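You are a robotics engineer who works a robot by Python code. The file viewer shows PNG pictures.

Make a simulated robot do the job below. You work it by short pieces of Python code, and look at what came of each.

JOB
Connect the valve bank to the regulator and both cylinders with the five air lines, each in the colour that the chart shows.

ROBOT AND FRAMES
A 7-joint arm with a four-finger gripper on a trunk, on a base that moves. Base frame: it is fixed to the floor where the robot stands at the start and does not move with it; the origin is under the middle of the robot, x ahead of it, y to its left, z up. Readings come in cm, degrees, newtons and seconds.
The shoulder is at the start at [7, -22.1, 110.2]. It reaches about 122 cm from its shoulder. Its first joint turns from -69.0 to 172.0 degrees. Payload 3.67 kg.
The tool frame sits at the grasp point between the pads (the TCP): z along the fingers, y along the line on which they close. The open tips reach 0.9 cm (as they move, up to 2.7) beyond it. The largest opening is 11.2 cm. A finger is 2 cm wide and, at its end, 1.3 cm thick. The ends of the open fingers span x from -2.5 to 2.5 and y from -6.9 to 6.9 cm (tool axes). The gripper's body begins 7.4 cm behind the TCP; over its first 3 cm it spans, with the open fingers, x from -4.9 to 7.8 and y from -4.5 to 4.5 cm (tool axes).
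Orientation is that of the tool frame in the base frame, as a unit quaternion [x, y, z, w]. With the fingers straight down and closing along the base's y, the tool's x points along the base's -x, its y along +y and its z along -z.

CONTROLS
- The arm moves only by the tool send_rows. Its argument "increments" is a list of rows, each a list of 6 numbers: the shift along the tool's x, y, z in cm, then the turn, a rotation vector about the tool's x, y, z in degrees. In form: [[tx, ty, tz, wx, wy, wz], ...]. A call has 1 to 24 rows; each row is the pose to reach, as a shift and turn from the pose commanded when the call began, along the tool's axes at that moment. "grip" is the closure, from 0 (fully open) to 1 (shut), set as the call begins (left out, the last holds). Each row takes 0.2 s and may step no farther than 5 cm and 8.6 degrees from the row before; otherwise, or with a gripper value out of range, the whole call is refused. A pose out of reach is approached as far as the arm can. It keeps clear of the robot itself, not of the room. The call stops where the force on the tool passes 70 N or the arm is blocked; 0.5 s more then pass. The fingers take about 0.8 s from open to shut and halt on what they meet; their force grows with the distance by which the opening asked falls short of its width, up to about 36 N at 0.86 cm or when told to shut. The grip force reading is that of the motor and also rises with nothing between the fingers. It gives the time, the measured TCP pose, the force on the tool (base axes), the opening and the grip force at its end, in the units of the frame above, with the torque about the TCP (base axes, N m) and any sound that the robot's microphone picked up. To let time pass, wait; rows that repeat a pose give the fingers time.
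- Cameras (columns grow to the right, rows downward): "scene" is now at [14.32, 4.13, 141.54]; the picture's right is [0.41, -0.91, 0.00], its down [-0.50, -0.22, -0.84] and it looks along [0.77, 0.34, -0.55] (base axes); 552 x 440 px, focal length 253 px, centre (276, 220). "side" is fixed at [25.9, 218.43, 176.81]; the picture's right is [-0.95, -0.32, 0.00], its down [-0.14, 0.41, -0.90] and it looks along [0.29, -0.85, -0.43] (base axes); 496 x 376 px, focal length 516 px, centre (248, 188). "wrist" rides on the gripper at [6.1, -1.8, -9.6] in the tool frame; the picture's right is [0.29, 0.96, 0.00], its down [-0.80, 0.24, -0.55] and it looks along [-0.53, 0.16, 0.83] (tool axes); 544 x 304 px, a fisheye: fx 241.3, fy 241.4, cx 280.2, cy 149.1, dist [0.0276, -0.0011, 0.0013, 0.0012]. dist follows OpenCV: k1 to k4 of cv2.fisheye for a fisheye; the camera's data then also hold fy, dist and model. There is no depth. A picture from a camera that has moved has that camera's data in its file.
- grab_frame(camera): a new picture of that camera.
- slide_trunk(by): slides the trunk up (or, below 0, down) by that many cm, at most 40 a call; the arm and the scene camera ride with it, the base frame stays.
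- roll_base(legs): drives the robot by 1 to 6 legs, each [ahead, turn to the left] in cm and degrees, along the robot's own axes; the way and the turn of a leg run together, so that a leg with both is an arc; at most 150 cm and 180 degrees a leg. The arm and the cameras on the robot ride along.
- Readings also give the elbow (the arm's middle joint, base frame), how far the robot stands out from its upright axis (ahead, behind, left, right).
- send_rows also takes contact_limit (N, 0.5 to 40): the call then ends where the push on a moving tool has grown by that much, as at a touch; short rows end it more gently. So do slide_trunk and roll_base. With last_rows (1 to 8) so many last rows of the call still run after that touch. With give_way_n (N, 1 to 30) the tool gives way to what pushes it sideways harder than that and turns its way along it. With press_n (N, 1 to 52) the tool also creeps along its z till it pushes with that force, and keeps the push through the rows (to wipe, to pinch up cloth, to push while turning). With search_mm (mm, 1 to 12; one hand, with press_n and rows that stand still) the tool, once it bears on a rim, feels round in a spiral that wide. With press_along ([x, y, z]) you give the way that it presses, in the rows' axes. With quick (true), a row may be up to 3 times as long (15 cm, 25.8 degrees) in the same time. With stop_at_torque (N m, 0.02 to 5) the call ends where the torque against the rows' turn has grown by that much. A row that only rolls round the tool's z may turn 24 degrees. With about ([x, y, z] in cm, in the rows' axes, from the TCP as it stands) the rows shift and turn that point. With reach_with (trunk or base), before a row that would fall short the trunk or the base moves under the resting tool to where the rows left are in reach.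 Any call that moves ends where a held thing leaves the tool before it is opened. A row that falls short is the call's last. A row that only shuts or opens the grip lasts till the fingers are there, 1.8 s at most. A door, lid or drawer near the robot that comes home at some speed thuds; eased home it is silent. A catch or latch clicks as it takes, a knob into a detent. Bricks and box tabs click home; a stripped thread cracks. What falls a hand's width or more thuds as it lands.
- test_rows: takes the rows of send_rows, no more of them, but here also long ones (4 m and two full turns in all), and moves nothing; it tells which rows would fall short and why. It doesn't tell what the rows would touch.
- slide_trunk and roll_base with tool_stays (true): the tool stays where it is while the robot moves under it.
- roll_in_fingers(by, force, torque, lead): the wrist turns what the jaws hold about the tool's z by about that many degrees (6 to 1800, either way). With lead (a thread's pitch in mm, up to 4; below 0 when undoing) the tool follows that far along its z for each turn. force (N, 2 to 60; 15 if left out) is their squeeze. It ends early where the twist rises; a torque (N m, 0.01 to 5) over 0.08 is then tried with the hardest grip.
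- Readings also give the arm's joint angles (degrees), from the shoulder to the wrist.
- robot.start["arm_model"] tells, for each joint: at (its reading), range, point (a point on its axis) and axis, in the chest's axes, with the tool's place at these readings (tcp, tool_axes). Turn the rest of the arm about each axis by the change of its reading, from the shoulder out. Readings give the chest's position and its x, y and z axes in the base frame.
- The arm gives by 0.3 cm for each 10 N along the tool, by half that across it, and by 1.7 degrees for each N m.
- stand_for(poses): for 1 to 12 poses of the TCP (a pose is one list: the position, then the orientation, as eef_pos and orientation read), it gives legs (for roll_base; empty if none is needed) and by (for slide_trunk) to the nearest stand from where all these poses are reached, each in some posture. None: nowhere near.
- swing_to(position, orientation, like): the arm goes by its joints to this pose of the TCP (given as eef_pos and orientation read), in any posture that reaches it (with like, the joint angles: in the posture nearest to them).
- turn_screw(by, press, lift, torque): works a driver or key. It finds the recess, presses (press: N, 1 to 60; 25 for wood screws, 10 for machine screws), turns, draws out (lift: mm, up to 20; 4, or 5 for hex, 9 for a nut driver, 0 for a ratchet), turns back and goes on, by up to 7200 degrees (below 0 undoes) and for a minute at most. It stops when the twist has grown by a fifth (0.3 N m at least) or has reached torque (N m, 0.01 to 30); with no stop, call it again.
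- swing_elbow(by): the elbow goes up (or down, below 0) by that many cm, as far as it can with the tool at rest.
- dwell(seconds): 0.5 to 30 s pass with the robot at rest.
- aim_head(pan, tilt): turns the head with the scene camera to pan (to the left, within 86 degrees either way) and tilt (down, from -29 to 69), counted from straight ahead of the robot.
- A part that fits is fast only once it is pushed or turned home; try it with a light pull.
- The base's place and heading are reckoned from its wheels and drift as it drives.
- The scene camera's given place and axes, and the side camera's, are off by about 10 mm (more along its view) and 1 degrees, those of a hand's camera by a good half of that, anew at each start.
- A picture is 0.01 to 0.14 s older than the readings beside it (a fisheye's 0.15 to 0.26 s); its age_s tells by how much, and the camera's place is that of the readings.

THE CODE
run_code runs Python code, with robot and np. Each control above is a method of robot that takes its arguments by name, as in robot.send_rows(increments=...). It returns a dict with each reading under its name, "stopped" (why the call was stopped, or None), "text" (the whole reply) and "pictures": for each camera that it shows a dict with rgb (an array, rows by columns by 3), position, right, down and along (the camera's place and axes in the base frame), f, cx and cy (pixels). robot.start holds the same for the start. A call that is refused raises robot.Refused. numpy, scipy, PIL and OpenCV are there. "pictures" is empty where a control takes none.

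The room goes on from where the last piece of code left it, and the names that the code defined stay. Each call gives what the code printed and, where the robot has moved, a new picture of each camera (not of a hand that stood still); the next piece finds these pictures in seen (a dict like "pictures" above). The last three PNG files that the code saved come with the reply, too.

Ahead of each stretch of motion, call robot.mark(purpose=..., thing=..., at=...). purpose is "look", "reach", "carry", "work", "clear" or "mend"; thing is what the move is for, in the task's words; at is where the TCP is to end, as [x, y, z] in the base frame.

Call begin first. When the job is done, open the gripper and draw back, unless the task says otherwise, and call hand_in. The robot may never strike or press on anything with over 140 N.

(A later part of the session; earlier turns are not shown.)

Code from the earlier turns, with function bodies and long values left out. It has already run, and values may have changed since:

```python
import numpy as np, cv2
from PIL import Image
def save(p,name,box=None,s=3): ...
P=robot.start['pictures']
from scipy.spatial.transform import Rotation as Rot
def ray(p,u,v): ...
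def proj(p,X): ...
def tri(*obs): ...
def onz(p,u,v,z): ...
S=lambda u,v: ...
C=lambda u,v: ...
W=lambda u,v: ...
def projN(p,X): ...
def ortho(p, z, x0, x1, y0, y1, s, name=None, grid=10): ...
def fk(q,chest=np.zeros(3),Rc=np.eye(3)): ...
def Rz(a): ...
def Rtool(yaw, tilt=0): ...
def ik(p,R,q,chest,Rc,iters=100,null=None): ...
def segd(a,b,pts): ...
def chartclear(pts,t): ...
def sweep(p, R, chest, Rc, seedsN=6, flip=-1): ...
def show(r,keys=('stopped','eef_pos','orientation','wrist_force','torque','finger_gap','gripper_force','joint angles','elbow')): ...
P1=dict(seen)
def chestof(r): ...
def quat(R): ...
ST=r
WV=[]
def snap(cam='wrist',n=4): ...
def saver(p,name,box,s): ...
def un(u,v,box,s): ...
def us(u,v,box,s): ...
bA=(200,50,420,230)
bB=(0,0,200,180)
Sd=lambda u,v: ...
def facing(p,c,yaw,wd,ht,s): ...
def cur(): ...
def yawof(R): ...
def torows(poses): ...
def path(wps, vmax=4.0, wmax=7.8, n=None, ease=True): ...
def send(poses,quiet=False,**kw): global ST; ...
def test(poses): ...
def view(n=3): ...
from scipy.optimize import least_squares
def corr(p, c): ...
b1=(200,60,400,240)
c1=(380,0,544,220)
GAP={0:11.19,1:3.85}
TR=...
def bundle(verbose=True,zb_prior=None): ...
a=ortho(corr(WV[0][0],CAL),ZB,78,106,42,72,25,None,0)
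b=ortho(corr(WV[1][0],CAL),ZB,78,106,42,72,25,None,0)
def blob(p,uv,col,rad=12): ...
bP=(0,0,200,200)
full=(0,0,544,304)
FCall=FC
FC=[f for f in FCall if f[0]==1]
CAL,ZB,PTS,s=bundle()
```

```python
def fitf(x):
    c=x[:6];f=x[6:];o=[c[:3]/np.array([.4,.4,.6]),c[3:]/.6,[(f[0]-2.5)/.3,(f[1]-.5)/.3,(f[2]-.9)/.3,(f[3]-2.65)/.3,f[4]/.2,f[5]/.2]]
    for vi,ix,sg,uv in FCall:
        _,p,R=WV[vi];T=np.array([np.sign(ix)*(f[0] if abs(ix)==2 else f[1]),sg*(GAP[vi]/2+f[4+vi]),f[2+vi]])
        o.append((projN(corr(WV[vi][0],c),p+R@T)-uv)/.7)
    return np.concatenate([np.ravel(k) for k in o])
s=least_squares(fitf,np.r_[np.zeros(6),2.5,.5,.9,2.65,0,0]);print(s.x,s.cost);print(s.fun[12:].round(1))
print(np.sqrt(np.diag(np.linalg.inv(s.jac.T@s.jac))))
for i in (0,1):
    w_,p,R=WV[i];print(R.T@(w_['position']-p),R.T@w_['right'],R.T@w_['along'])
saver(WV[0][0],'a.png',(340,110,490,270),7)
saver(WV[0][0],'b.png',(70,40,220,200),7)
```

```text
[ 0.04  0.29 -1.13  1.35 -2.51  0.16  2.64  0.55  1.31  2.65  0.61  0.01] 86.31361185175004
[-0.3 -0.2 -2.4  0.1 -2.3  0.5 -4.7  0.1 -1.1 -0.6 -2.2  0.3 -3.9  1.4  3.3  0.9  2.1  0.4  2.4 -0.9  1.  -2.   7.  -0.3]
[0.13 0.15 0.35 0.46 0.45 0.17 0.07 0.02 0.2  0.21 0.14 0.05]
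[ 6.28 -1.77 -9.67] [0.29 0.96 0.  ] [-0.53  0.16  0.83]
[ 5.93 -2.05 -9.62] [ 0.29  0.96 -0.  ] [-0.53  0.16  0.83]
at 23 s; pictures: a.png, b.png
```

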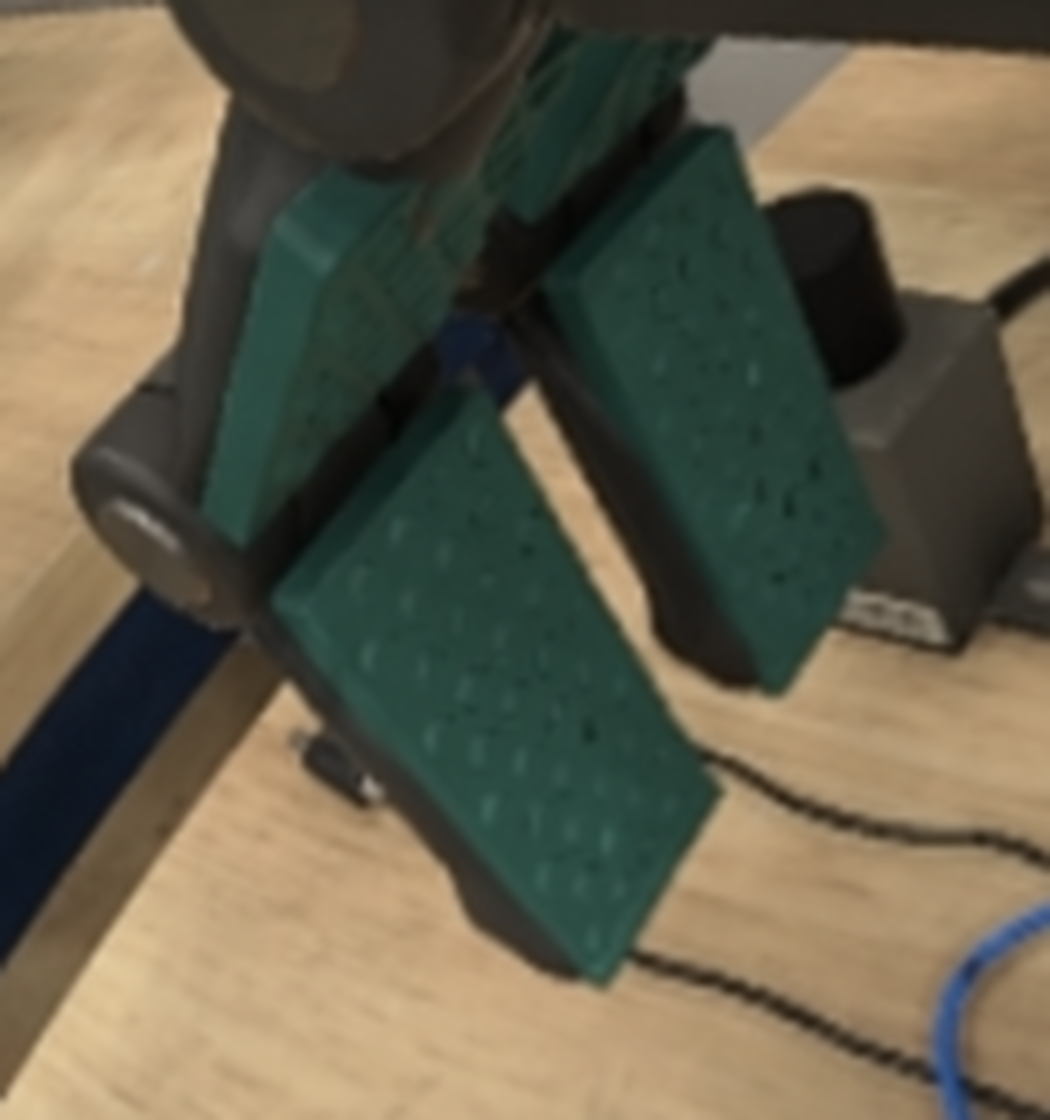

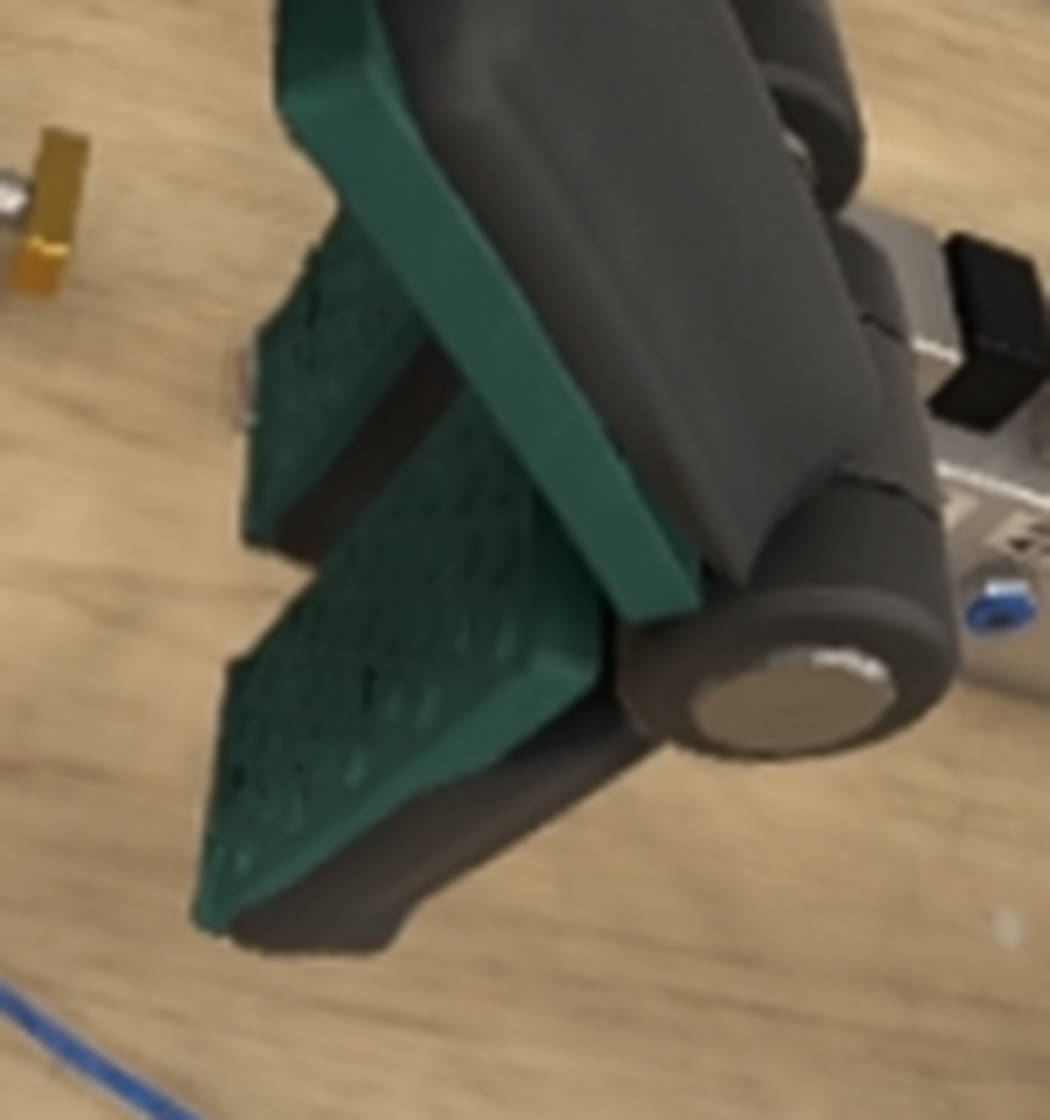

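```python
np.set_printoptions(precision=3)
for w_,p,R in [(P['wrist'],np.array(robot.start['eef_pos']),Rot.from_quat(robot.start['orientation']).as_matrix())]+WV:
    A=np.array([w_['right'],w_['down'],w_['along']]).T
    print(R.T@(w_['position']-p),w_['position']-p-R@np.array([6.1,-1.8,-9.6]),Rot.from_matrix(R.T@A).as_rotvec(degrees=True))
for i in range(3):
    g=robot.grab_frame(camera='wrist')['pictures']['wrist'];print(g['position'],g['along'])
print(seen['wrist']['position'],ST['pictures'].keys(),ST['pictures']['wrist']['position'] if 'wrist' in ST['pictures'] else None)
print(robot.start['text'])
```

```text
[ 6.256 -1.833 -9.55 ] [-0.156 -0.032 -0.05 ] [-28.973 -21.535  71.035]
[ 6.281 -1.768 -9.67 ] [-0.176  0.054  0.07 ] [-28.723 -21.399  70.945]
[ 5.927 -2.046 -9.62 ] [-0.298 -0.035  0.021] [-28.996 -21.426  71.097]
[ 6.239 -1.85  -9.69 ] [-0.131 -0.069  0.09 ] [-28.93  -21.534  71.172]
[ 88.15  66.19 104.18] [-0.112 -0.542 -0.833]
[ 88.15  66.19 104.18] [-0.112 -0.542 -0.833]
[ 88.15  66.19 104.18] [-0.112 -0.542 -0.833]
[ 88.15  66.19 104.18] dict_keys([]) None
clock: 0.0
eef_pos: [35.76, 40.25, 122.8]
orientation: [0.001, 1.0, 0.0, 0.0]
wrist_force: [-0.5, 0.1, -0.1]
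torque: [0.01, 0.04, 0.02]
finger_gap: 11.19
gripper_force: 0.0
joint angles: [122.4, -14.5, 105.7, 88.2, 121.2, 96.6, -71.0]
elbow: [48.37, -5.89, 137.34]
trunk travel left (down, up): [-55.0, 29.0]
robot x, y, heading: [-0.01, 0.29, -0.1]
stands out: [57.5, 28.0, 48.1, 30.3]
chest position: [-0.1, -0.03, 110.25]
chest axes: [[1.0, 0.0, -0.0002], [0.0, 1.0, 0.0], [0.0002, 0.0, 1.0]]
head pan, tilt: [23.9, 33.2]
at 23 s; pictures: none, as the robot has not moved
```

```python
MP=np.array([6.1,-1.8,-9.6]);MR=Rot.from_rotvec([-28.9,-21.47,71.06],degrees=True).as_matrix()
print(MR.T)
def toolof(w_):
    A=np.array([w_['right'],w_['down'],w_['along']]).T;U,_,Vt=np.linalg.svd(A);R=U@Vt@MR.T
    return w_['position']-R@MP,R
RAW=[(v[1],v[2]) for v in WV]
WV=[(v[0],*toolof(v[0])) for v in WV]
def view(n=3):
    w=snap('wrist',n);RAW.append(cur());WV.append((w,*toolof(w)));print('view',len(WV)-1,'cam-tcp minus reading',WV[-1][1]-cur()[0]);return w
s=least_squares(fitf,np.r_[np.zeros(6),2.5,.5,.9,2.65,0,0]);print(s.x,s.cost);print(s.fun[12:].round(1))
FC=FCall
CAL,ZB,PTS,s=bundle()
print(s.fun[11:11+2*len(FC)].round(1))
```

```text
[[ 0.287  0.958 -0.   ]
 [-0.797  0.239 -0.554]
 [-0.531  0.16   0.832]]
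[-0.538 -0.05  -0.107  0.028 -0.406  0.171  2.432  0.503  0.904  2.653 -0.024 -0.003] 3.620457208805275
[ 0.5 -0.5 -0.4 -0.1  0.2  0.6 -0.7  0.2  0.6  0.3 -0.1  0.5 -0.6 -1.1  0.5 -0.2 -0.2  0.4  0.2 -0.  -0.4  0.2  0.3 -0.4]
cal [-0.679 -0.047 -0.241  0.025  0.169  0.219] +- [0.033 0.057 0.108 0.167 0.11  0.119] zb 83.98 +-0.17 f [2.464 0.507 0.887 2.675 0.034] cost 6.0
  spotA [104.672  65.39   83.977] [0.136 0.079 0.174] [(0, [-0.2, 0.1]), (1, [-0.1, -0.1])]
  bluebody [86.47  57.038 84.596] [0.055 0.082 0.175] [(0, [0.1, -0.2]), (1, [0.1, 0.1]), (2, [-0.0, 0.4])]
  bluetip [85.184 54.92  84.598] [0.065 0.099 0.175] [(0, [0.5, -0.3]), (1, [0.3, 0.2])]
  blueferr [87.349 58.522 84.597] [0.053 0.077 0.175] [(0, [-0.3, 0.1]), (1, [-0.1, -0.2])]
  foot [84.483 39.648 84.038] [0.093 0.35  0.332] [(0, [0.0, -0.3]), (1, [0.2, -0.1]), (2, [-0.2, 0.1])]
  orA1 [71.25  59.818 84.597] [0.113 0.083 0.173] [(1, [-0.0, 0.1]), (2, [0.2, 0.1])]
  orA2 [66.146 61.829 84.598] [0.133 0.087 0.172] [(1, [0.0, -0.1]), (2, [-0.2, -0.1])]
  P [100.396  54.561  87.958] [0.745 0.696 0.95 ] [(1, [-0.0, 0.0]), (2, [0.0, 0.0])]
  1A [99.357 51.225 88.583] [1.081 1.389 1.429] [(1, [0.0, -0.0]), (2, [-0.1, -0.0])]
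  1B [99.092 46.909 88.165] [0.794 1.32  1.097] [(1, [0.0, 0.0]), (2, [0.2, -0.0])]
  2A [99.163 42.125 87.515] [0.569 0.981 0.918] [(0, [-0.0, -0.0]), (2, [0.1, 0.0])]
  2B [98.602 38.048 87.45 ] [0.52  1.039 0.861] [(0, [-0.0, -0.0]), (2, [0.1, 0.0])]
[-0.1 -0.3 -0.6 -0.  -0.2  0.5 -0.7  0.2  0.2  0.4 -0.1  0.4 -0.2 -1.   0.2 -0.  -0.1  0.3  0.2  0.1 -0.1  0.3  0.1 -0.5]
at 23 s; pictures: none, as the robot has not moved
```

```python
np.set_printoptions(precision=2)
POSE=[WV[1][1],WV[1][2]]
def cur(): return POSE[0].copy(),POSE[1].copy()
def upd():
    g=robot.grab_frame(camera='wrist')['pictures']['wrist'];POSE[:]=toolof(g)
def send(poses,quiet=False,rows=None,**kw):
    global ST
    r=robot.send_rows(increments=rows if rows is not None else torows(poses),**kw);ST=r;upd()
    if not quiet: rep(r)
    return r
def rep(r):
    ch,Rc=np.array(r['chest position']),Rz(r['robot x, y, heading'][2])
    t,_,pts,_=fk(r['joint angles'],ch,Rc);p,R=cur()
    extra=[l for l in r['text'].split('\n') if l.split(':')[0] not in('clock','eef_pos','orientation','wrist_force','torque','finger_gap','gripper_force','joint angles','elbow','trunk travel left (down, up)','robot x, y, heading','stands out','chest position','chest axes','head pan, tilt',"joints allow a turn about the tool's z of")]
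    print('t',r['clock'],'pos',p,'read',r['eef_pos'],'yaw %.1f'%yawof(R),'z',R[:2,2].round(3).tolist(),'F',r['wrist_force'],'T',r['torque'],'gap',r['finger_gap'],r['gripper_force'],'\n   q',r['joint angles'],'elb',r['elbow'],'chest z',ch[2],'chart',np.round(chartclear(pts,t),1),'stopped',r['stopped'],extra)
def view(n=3):
    w=snap('wrist',n);WV.append((w,*toolof(w)));print('view',len(WV)-1);return w
def local(p,c,yaw,z,L=4,Wd=3,s=80,grid=True):
    # top view about c, heading yaw = up
    ex=Rz(yaw)[:,0];ey=Rz(yaw)[:,1]
    a=np.arange(L,-L,-1/s);b=np.arange(Wd,-Wd,-1/s);A,B=np.meshgrid(a,b,indexing='ij')
    X=np.array([c[0],c[1],z])+A[...,None]*ex+B[...,None]*ey
    uv=projN(p,X).astype(np.float32)
    im=cv2.remap(np.ascontiguousarray(p['rgb']),uv[...,0],uv[...,1],cv2.INTER_CUBIC)
    if grid:
        ov=im.copy()
        for k in range(-int(L),int(L)+1): cv2.line(ov,(0,int((L-k)*s)),(im.shape[1],int((L-k)*s)),(0,255,0) if k==0 else (0,255,255),1)
        for k in range(-int(Wd),int(Wd)+1): cv2.line(ov,(int((Wd-k)*s),0),(int((Wd-k)*s),im.shape[0]),(0,255,0) if k==0 else (0,255,255),1)
        im=cv2.addWeighted(im,.6,ov,.4,0)
    return im
def cw(i=-1): return corr(WV[i][0],CAL)
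Image.fromarray(np.hstack([local(cw(1),[86.47,57.04],-121,84.65,s=100,Wd=2),local(cw(0),[86.47,57.04],-121,84.65,s=100,Wd=2),local(cw(1),[71.25,59.82],-114,84.65,s=100,Wd=2)])).save('a.png')
```

```text
at 23 s; pictures: a.png
```

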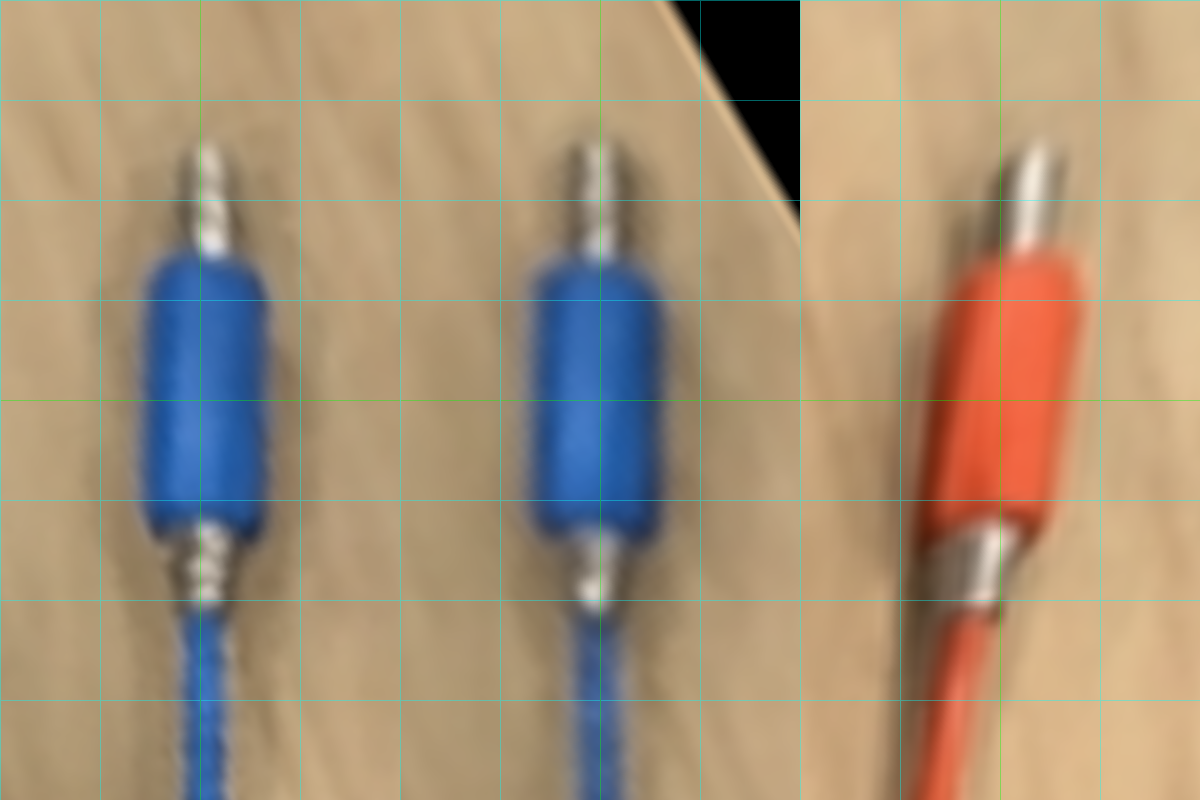

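```python
def dirv(y): return np.array([np.cos(np.radians(y)),np.sin(np.radians(y)),0])
g=np.array([86.47,57.02,0])-1.55*dirv(-121)
send(path([(g[0],g[1],90,-121),(g[0],g[1],87.5,-121)],vmax=2.5),grip=0.72)
send([(np.array([g[0],g[1],z]),Rtool(-121)) for z in np.arange(87.3,86.1,-.15)],contact_limit=3)
w=view();saver(w,'a.png',(200,40,400,240),5)
```

```text
t 24.2 pos [87.49 58.47 87.53] read [87.68, 58.35, 87.44] yaw -121.0 z [-0.001, 0.003] F [-0.4, 1.3, 0.3] T [0.0, -0.05, 0.02] gap 3.15 0.1 
   q [136.1, -3.1, -1.3, 121.0, 12.2, -15.4, 118.2] elb [71.21, 58.29, 155.0] chest z 120.17 chart [17.6 18.4] stopped None []
t 25.9 pos [87.4  58.18 86.84] read [87.32, 58.33, 86.71] yaw -120.9 z [0.001, 0.002] F [0.3, -0.2, 0.9] T [-0.02, -0.02, 0.01] gap 3.15 0.1 
   q [135.3, -2.9, -1.4, 121.1, 12.3, -14.5, 117.9] elb [71.96, 58.21, 154.59] chest z 120.19 chart [17.2 18.2] stopped stopped in row 6: the force on the tool changed by as much as was asked; the commanded pose now lies on the row's line, as far along as the tool got ["stopped in row 6: the force on the tool changed by as much as was asked; the commanded pose now lies on the row's line, as far along as the tool got"]
view 3
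at 26 s; pictures: scene, wrist, side, a.png
```

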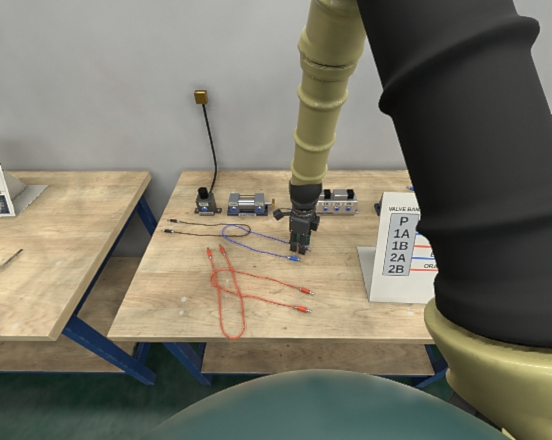

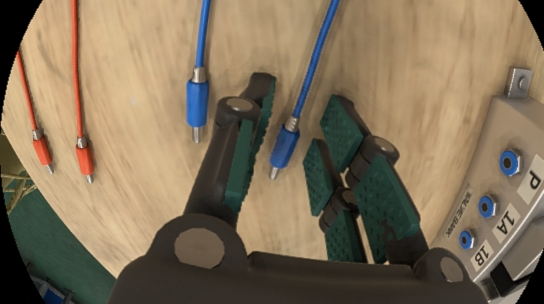

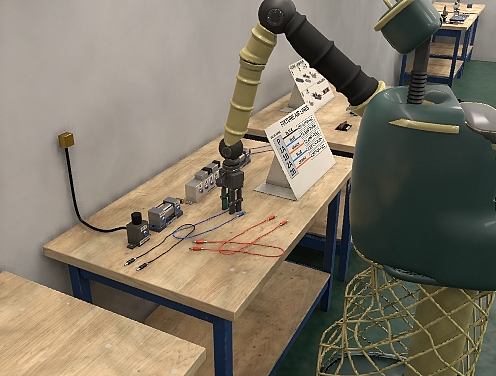

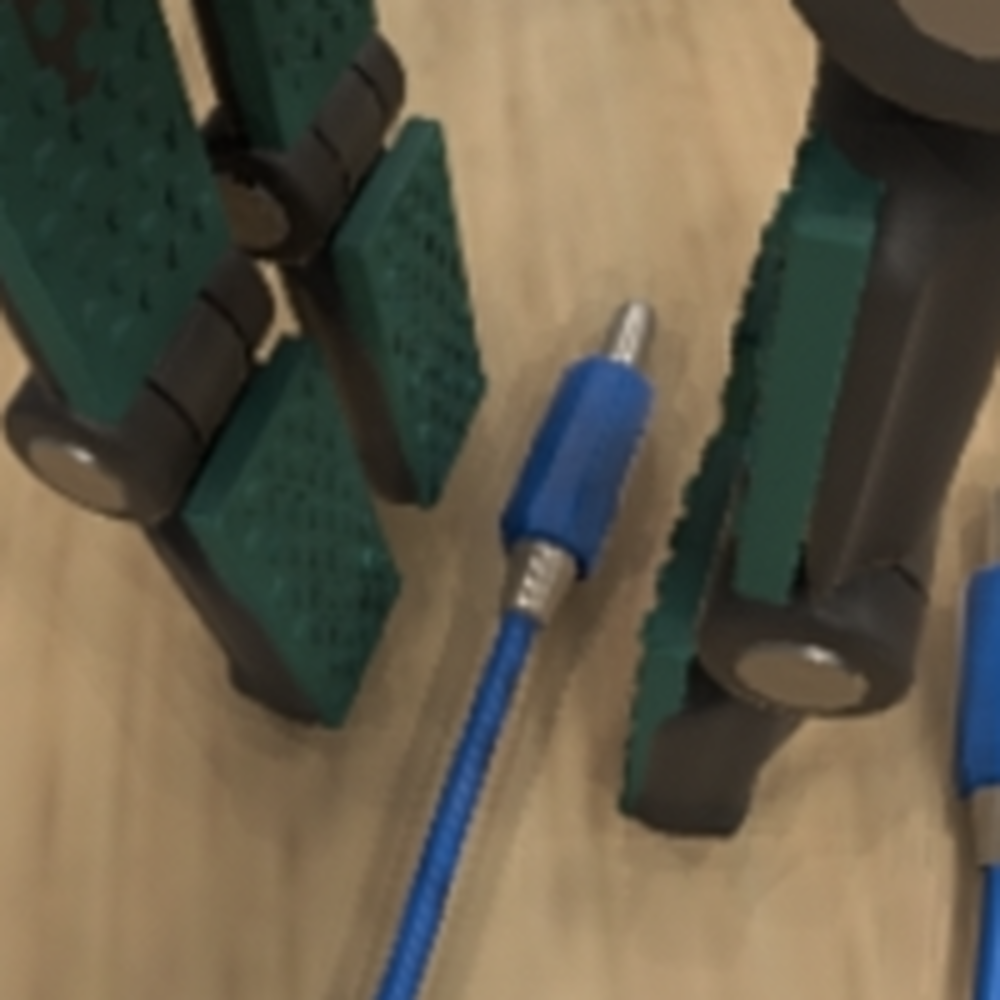

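```python
CF=least_squares(fitf,np.r_[np.zeros(6),2.5,.5,.9,2.65,0,0]).x[:6]
def camat(w_,p,R):
    q=dict(w_);q['position']=p+R@MP;q['right'],q['down'],q['along']=(R@MR).T;return q
def toolview(w_,z=1.95,L=5,Wd=2.5,s=90,c=None,cx=-2):
    q=corr(camat(w_,np.zeros(3),Rtool(0)),CF if c is None else c)
    return local(q,[-cx,0],0,-z,L=L,Wd=Wd,s=s)
# commanded-pose tracking
def rd(r): return np.array(r['eef_pos'],float),Rot.from_quat(r['orientation']).as_matrix()
def blend(A,B,k): return A[0]+k*(B[0]-A[0]),Rot.from_rotvec(k*Rot.from_matrix(B[1]@A[1].T).as_rotvec()).as_matrix()@A[1]
POSE[:]=blend((np.array([87.36,58.30,86.72]),Rtool(-121)),rd(ST),.4)
WV[0]=(camat(WV[0][0],np.array([90.02,71.98,104.]),Rtool(-7)),np.array([90.02,71.98,104.]),Rtool(-7))
pp=blend((np.array([87.13,60.06,94.53]),Rtool(-118.4)),RAW[1],.4);WV[1]=(camat(WV[1][0],*pp),*pp)
pp=blend(RAW[2],WV[2][1:],.25);WV[2]=(camat(WV[2][0],*pp),*pp)
WV[3]=(camat(WV[3][0],*POSE),*cur())
def send(poses,quiet=False,k=.3,**kw):
    global ST
    r=robot.send_rows(increments=torows(poses),**kw);ST=r
    if r['stopped'] is None and not any(x in kw for x in('press_n','give_way_n','search_mm')) and np.linalg.norm(rd(r)[0]-poses[-1][0])<.6:
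        POSE[:]=blend(poses[-1],rd(r),k)
    else: POSE[:]=rd(r)
    if not quiet: rep(r)
    return r
def view(n=3):
    w=snap('wrist',n);pp=blend(cur(),rd(ST),.3);w=camat(w,*pp);WV.append((w,*pp));print('view',len(WV)-1);return w
before=toolview(WV[3][0],2.06)
p,R=cur();p[2]=86.84
send([(p,Rtool(-121))],grip=0.72,quiet=True)
send([(p,Rtool(-121))],grip=1.0)
w=view()
Image.fromarray(np.hstack([before,toolview(w,2.2)])).save('a.png')
saver(w,'b.png',(200,40,400,240),5)
```

```text
t 27.0 pos [87.37 58.31 86.83] read [87.44, 58.29, 86.79] yaw -121.0 z [-0.001, -0.0] F [0.0, 0.2, -0.2] T [0.0, 0.01, -0.02] gap 1.16 36.3 
   q [135.4, -2.9, -1.3, 121.2, 12.4, -14.5, 117.9] elb [71.72, 58.37, 154.72] chest z 120.2 chart [17.3 18.3] stopped None []
view 4
at 27 s; pictures: scene, wrist, side, a.png, b.png
```

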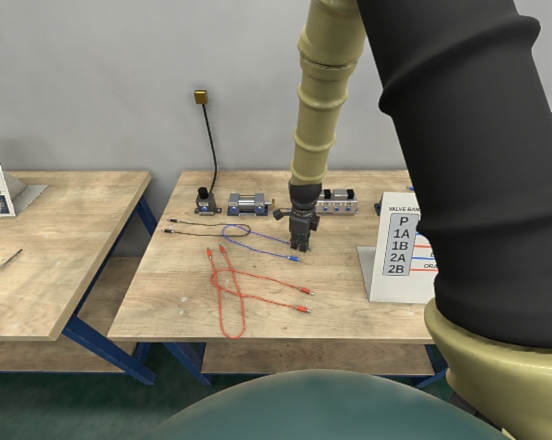

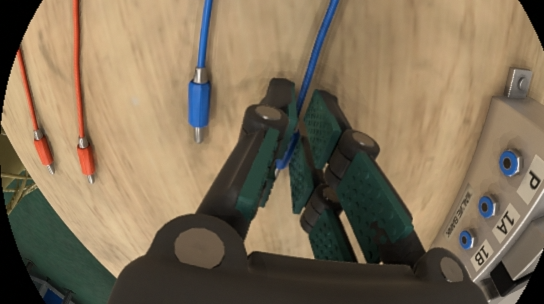

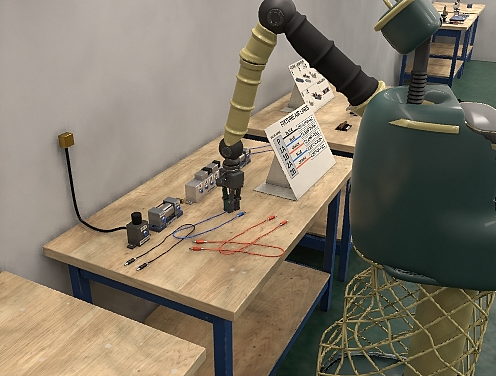

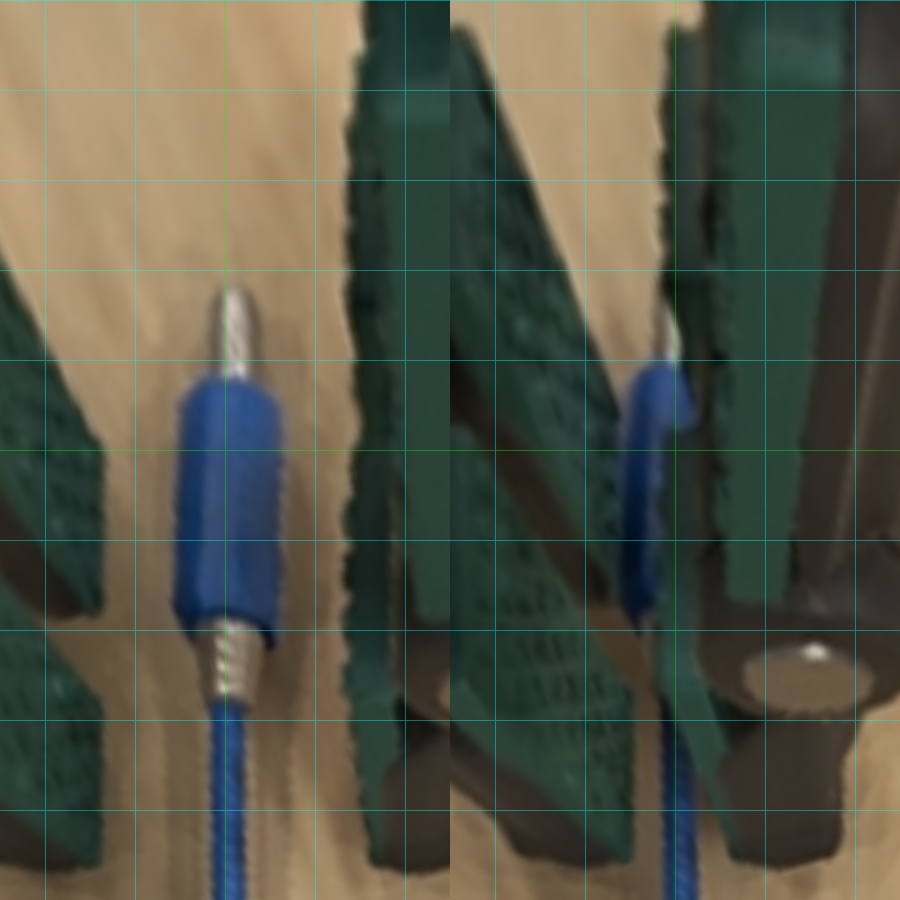

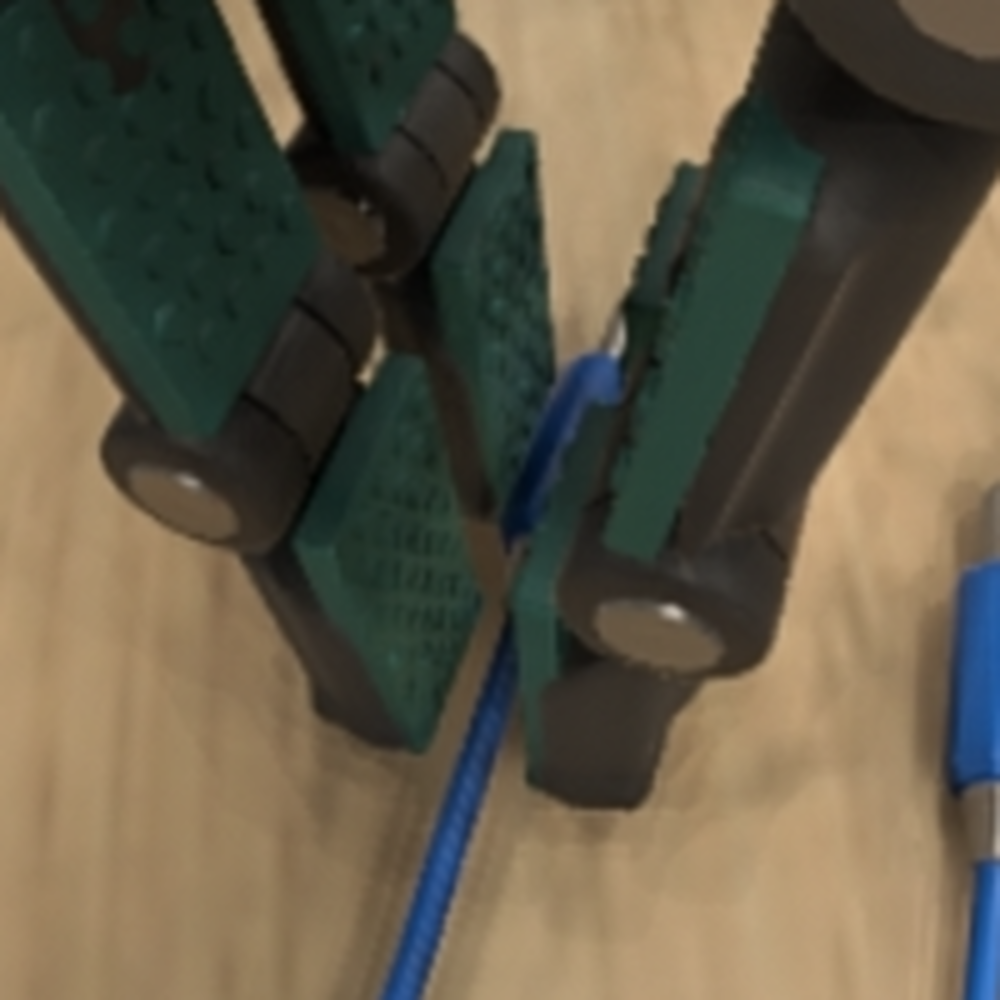

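```python
c3=(430,50,544,280)
saver(WV[4][0],'a.png',c3,5)
saver(WV[3][0],'b.png',(20,60,230,200),6)
```

```text
at 27 s; pictures: a.png, b.png
```

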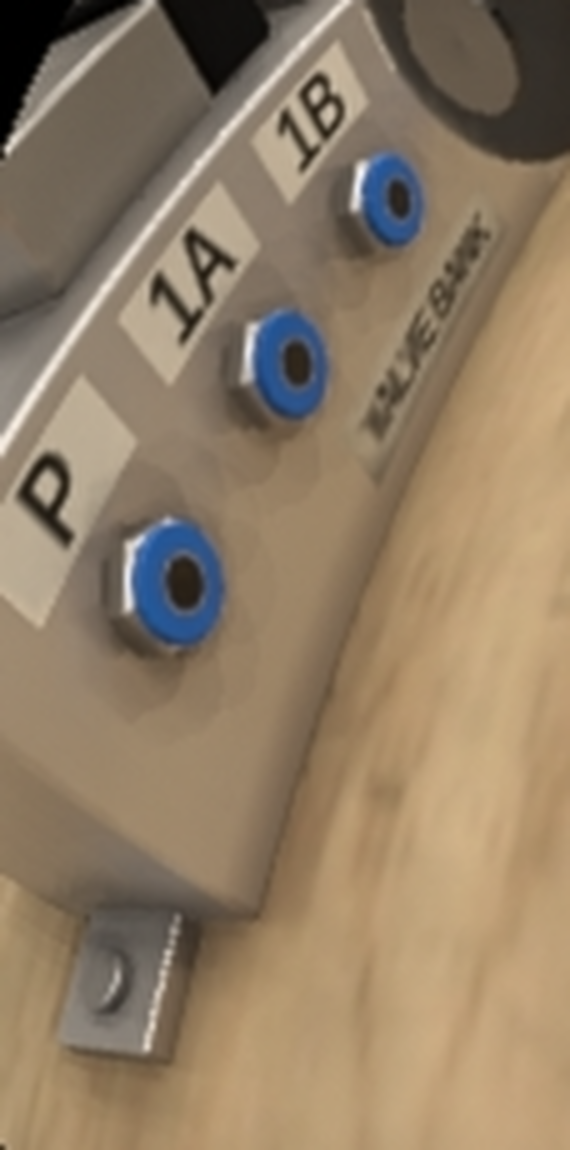

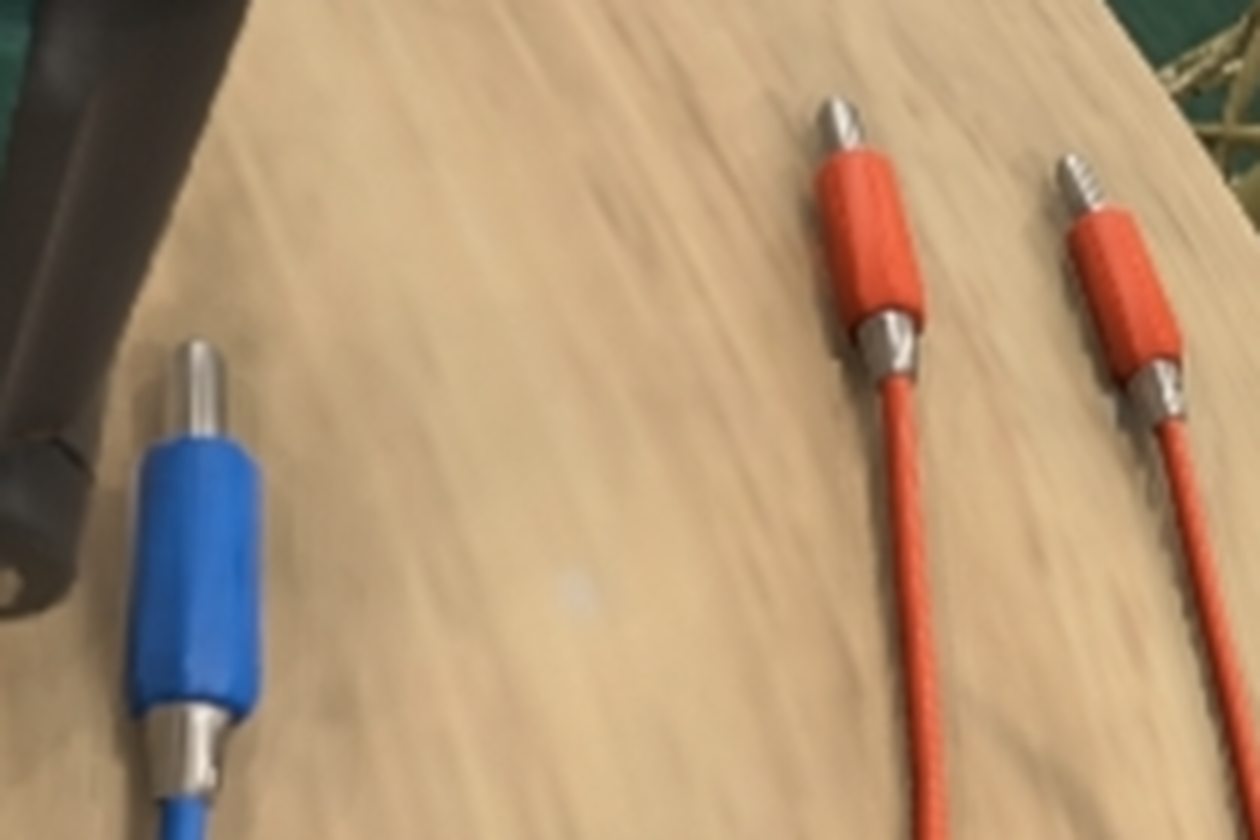

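```python
TR['P'][0].append((4,*un(184,582,c3,5)));TR['1A'][0].append((4,*un(297,363,c3,5)));TR['1B'][0].append((4,*un(399,199,c3,5)))
TR['corner']=([(1,*un(530,661,c1,5)),(4,*un(259,918,c3,5))],0)
TR['lug1']=([(1,*un(367,750,c1,5)),(4,*un(60,1048,c3,5))],None)
b3=(20,60,230,200)
TR['orA1'][0].append((3,*un(871,241,b3,6)));TR['orA2'][0].append((3,*un(1124,297,b3,6)))
TR['bluebody'][0].append((3,*un(577,466,(200,40,400,240),5)))
TR['push']=([(0,*un(628,320,bA,6))],None);TR['pull']=([(0,*un(1001,413,bA,6))],None)
import inspect
CAL,ZB,PTS,s=bundle(zb_prior=(84.0,.08))
print(CF)
```

```text
cal [-0.67 -0.03 -0.23 -0.    0.13  0.19] +- [0.03 0.05 0.08 0.15 0.1  0.11] zb 83.95 +-0.08 f [2.46 0.51 0.86 2.64 0.02] cost 10.1
  spotA [104.89  65.43  83.95] [0.1  0.07 0.09] [(0, [0.0, -0.1]), (1, [0.1, 0.0])]
  bluebody [86.69 57.12 84.57] [0.04 0.06 0.09] [(0, [0.3, -0.2]), (1, [-0.2, -0.1]), (2, [0.0, 0.5]), (3, [0.2, 0.2])]
  bluetip [85.41 54.99 84.57] [0.05 0.08 0.09] [(0, [0.4, -0.2]), (1, [0.2, 0.2])]
  blueferr [87.58 58.58 84.57] [0.05 0.06 0.09] [(0, [-0.2, 0.2]), (1, [-0.2, -0.1])]
  foot [84.7  39.75 84.02] [0.08 0.32 0.28] [(0, [-0.1, -0.1]), (1, [0.0, -0.1]), (2, [-0.2, 0.1])]
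  orA1 [71.46 59.88 84.57] [0.09 0.06 0.09] [(1, [-0.1, 0.1]), (2, [0.2, 0.1]), (3, [0.1, -0.0])]
  orA2 [66.4  61.97 84.57] [0.11 0.09 0.09] [(1, [0.0, -0.8]), (2, [0.0, 0.2]), (3, [-0.1, 0.9])]
  P [100.5   54.73  88.06] [0.17 0.15 0.17] [(1, [-0.1, 0.1]), (2, [-0.1, 0.0]), (4, [0.0, -0.1])]
  1A [99.96 50.79 88.03] [0.17 0.21 0.18] [(1, [-0.1, 0.1]), (2, [0.0, -0.3]), (4, [0.1, -0.1])]
  1B [99.39 46.85 88.01] [0.17 0.27 0.19] [(1, [-0.1, 0.1]), (2, [0.2, -0.1]), (4, [0.1, -0.0])]
  2A [99.24 42.36 87.67] [0.53 0.91 0.83] [(0, [0.0, 0.0]), (2, [-0.1, -0.0])]
  2B [98.63 38.41 87.68] [0.49 0.96 0.78] [(0, [0.0, 0.0]), (2, [-0.0, -0.0])]
  corner [102.02  57.29  83.95] [0.1  0.07 0.09] [(1, [0.1, 0.1]), (4, [-0.1, -0.1])]
  lug1 [105.69  59.12  84.54] [0.26 0.12 0.24] [(1, [0.0, -0.2]), (4, [-0.0, 0.2])]
  push [103.46  78.45  89.  ] [3.99 1.66 5.  ] [(0, [0.0, 0.0])]
  pull [102.24  69.94  89.  ] [3.75 0.11 5.  ] [(0, [0.0, 0.0])]
[-0.54 -0.05 -0.11  0.03 -0.41  0.17]
at 27 s; pictures: none, as the robot has not moved
```

```python
YV=-8.0
PORT={'P':np.array([100.5,54.74,88.03])}
for i,n in enumerate(['1A','1B','2A','2B']): PORT[n]=PORT['P']+4.0*(i+1)*dirv(YV-90)
TIP=np.array([-4.0,0,2.1])
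def tcpfor(port,yaw,gap,tip=None):
    return port-gap*dirv(yaw)-Rtool(yaw)@(TIP if tip is None else tip)
t=tcpfor(PORT['2A'],YV,2.0);print(t)
robot.mark(purpose='carry',thing='blue air line to valve bank port 2A',at=tcpfor(PORT['2A'],YV,-1.2).round(1).tolist())
ps=path([(87.6,57.5,90.5,-112),(90,49,93,-55),(t[0]-.6,t[1]+.3,91,YV-5),(*t,YV)]);print(len(ps));test(ps)
send(ps)
w=view();saver(w,'a.png',(150,60,430,280),4.5)
```

```text
[92.89 43.69 90.13]
17
every row is in reach
t 30.9 pos [92.92 43.66 90.15] read [93.01, 43.6, 90.2] yaw -8.1 z [0.001, -0.0] F [-0.4, 0.6, -0.1] T [0.0, 0.01, -0.03] gap 1.16 35.7 
   q [139.0, 25.8, 0.8, 114.7, -44.5, -28.8, 39.7] elb [69.9, 32.54, 153.25] chest z 120.18 chart [11. 13.] stopped None []
view 5
at 31 s; pictures: scene, wrist, side, a.png
```

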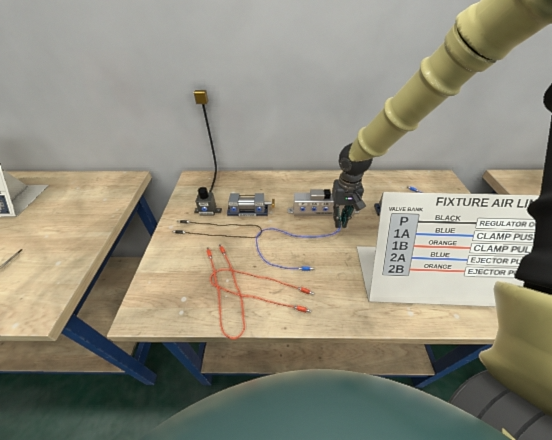

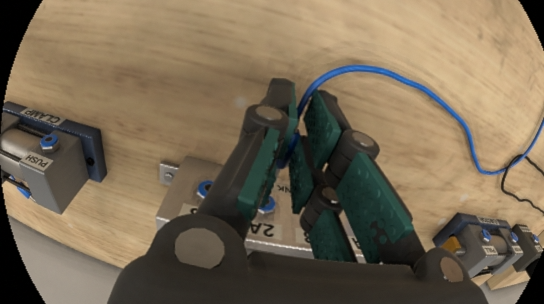

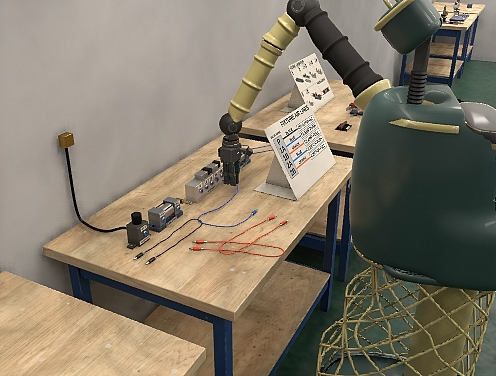

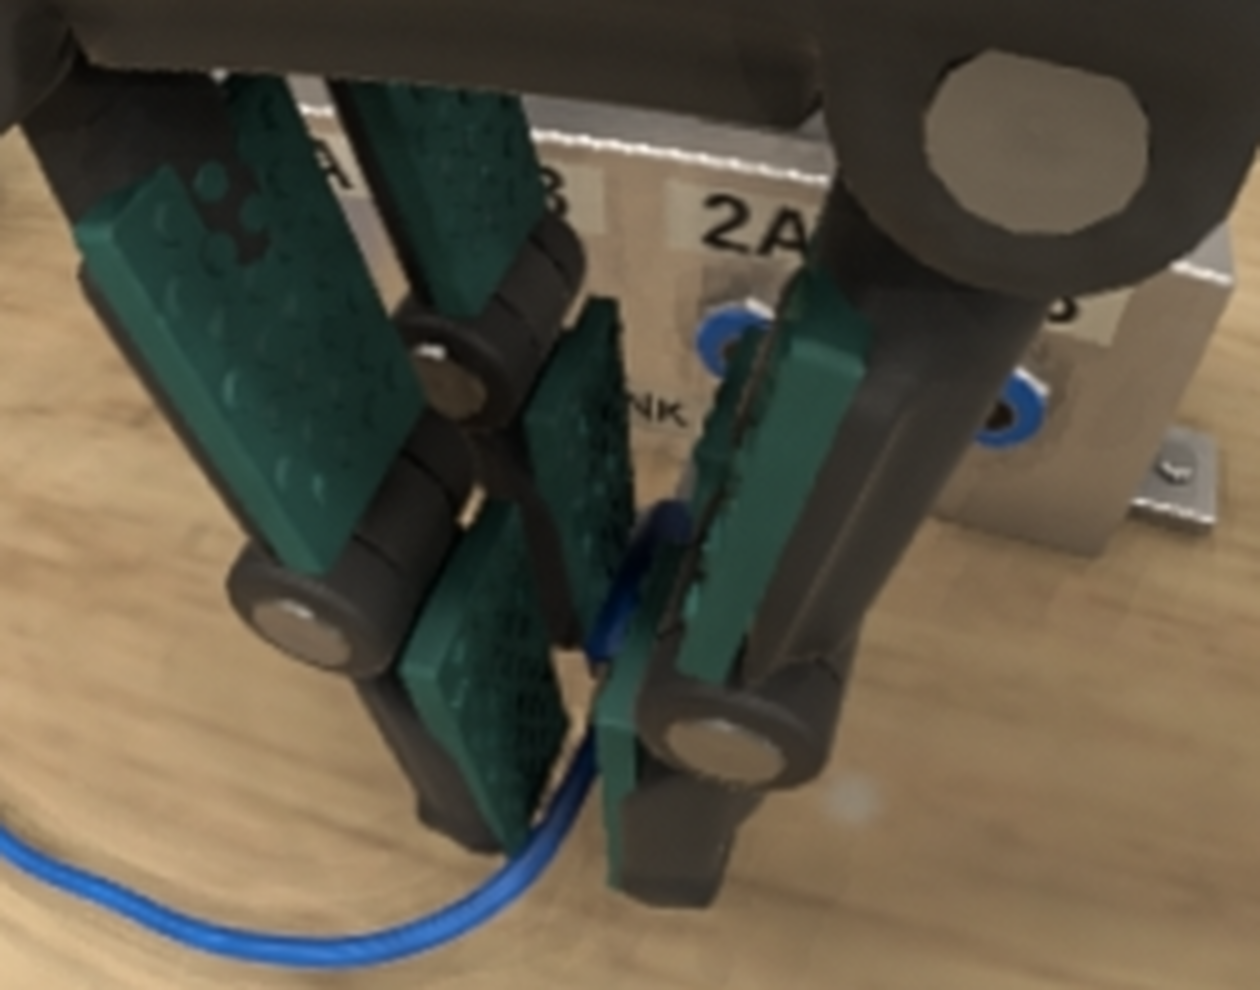

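```python
def overlay(i,ports,box,s,name=None,tip=None):
    q=cw(i);im=cv2.resize(q['rgb'][box[1]:box[3],box[0]:box[2]],None,fx=s,fy=s,interpolation=cv2.INTER_LANCZOS4)
    def pl(X,col):
        uv=(projN(q,X)-[box[0],box[1]]+.5)*s-.5
        for a in uv: cv2.circle(im,tuple(np.round(a).astype(int).tolist()),1,col,-1)
    an=np.linspace(0,2*np.pi,30)[:,None]
    for c,y in ports:
        for rr in(.33,.75): pl(c+rr*(np.cos(an)*dirv(y+90)+np.sin(an)*np.array([0,0,1])),(255,255,0))
    _,p,R=WV[i];tp=TIP if tip is None else tip
    for dx,rr in((0,.3),(1.2,.62)):
        pl(p+(tp+[dx,0,0]+rr*(np.cos(an)*np.array([0,1,0])+np.sin(an)*np.array([0,0,1])))@R.T,(255,0,0))
    im=np.ascontiguousarray(im[::-1,::-1])
    if name: Image.fromarray(im).save(name)
    return im
b5=(185,130,315,230)
overlay(5,[(PORT['2A'],YV),(PORT['2B'],YV)],b5,10,'a.png')
Image.fromarray(np.hstack([toolview(WV[4][0],2.1),toolview(WV[5][0],2.1)])).save('b.png')
saver(WV[5][0],'c.png',(0,90,130,230),8)
```

```text
at 31 s; pictures: a.png, b.png, c.png
```

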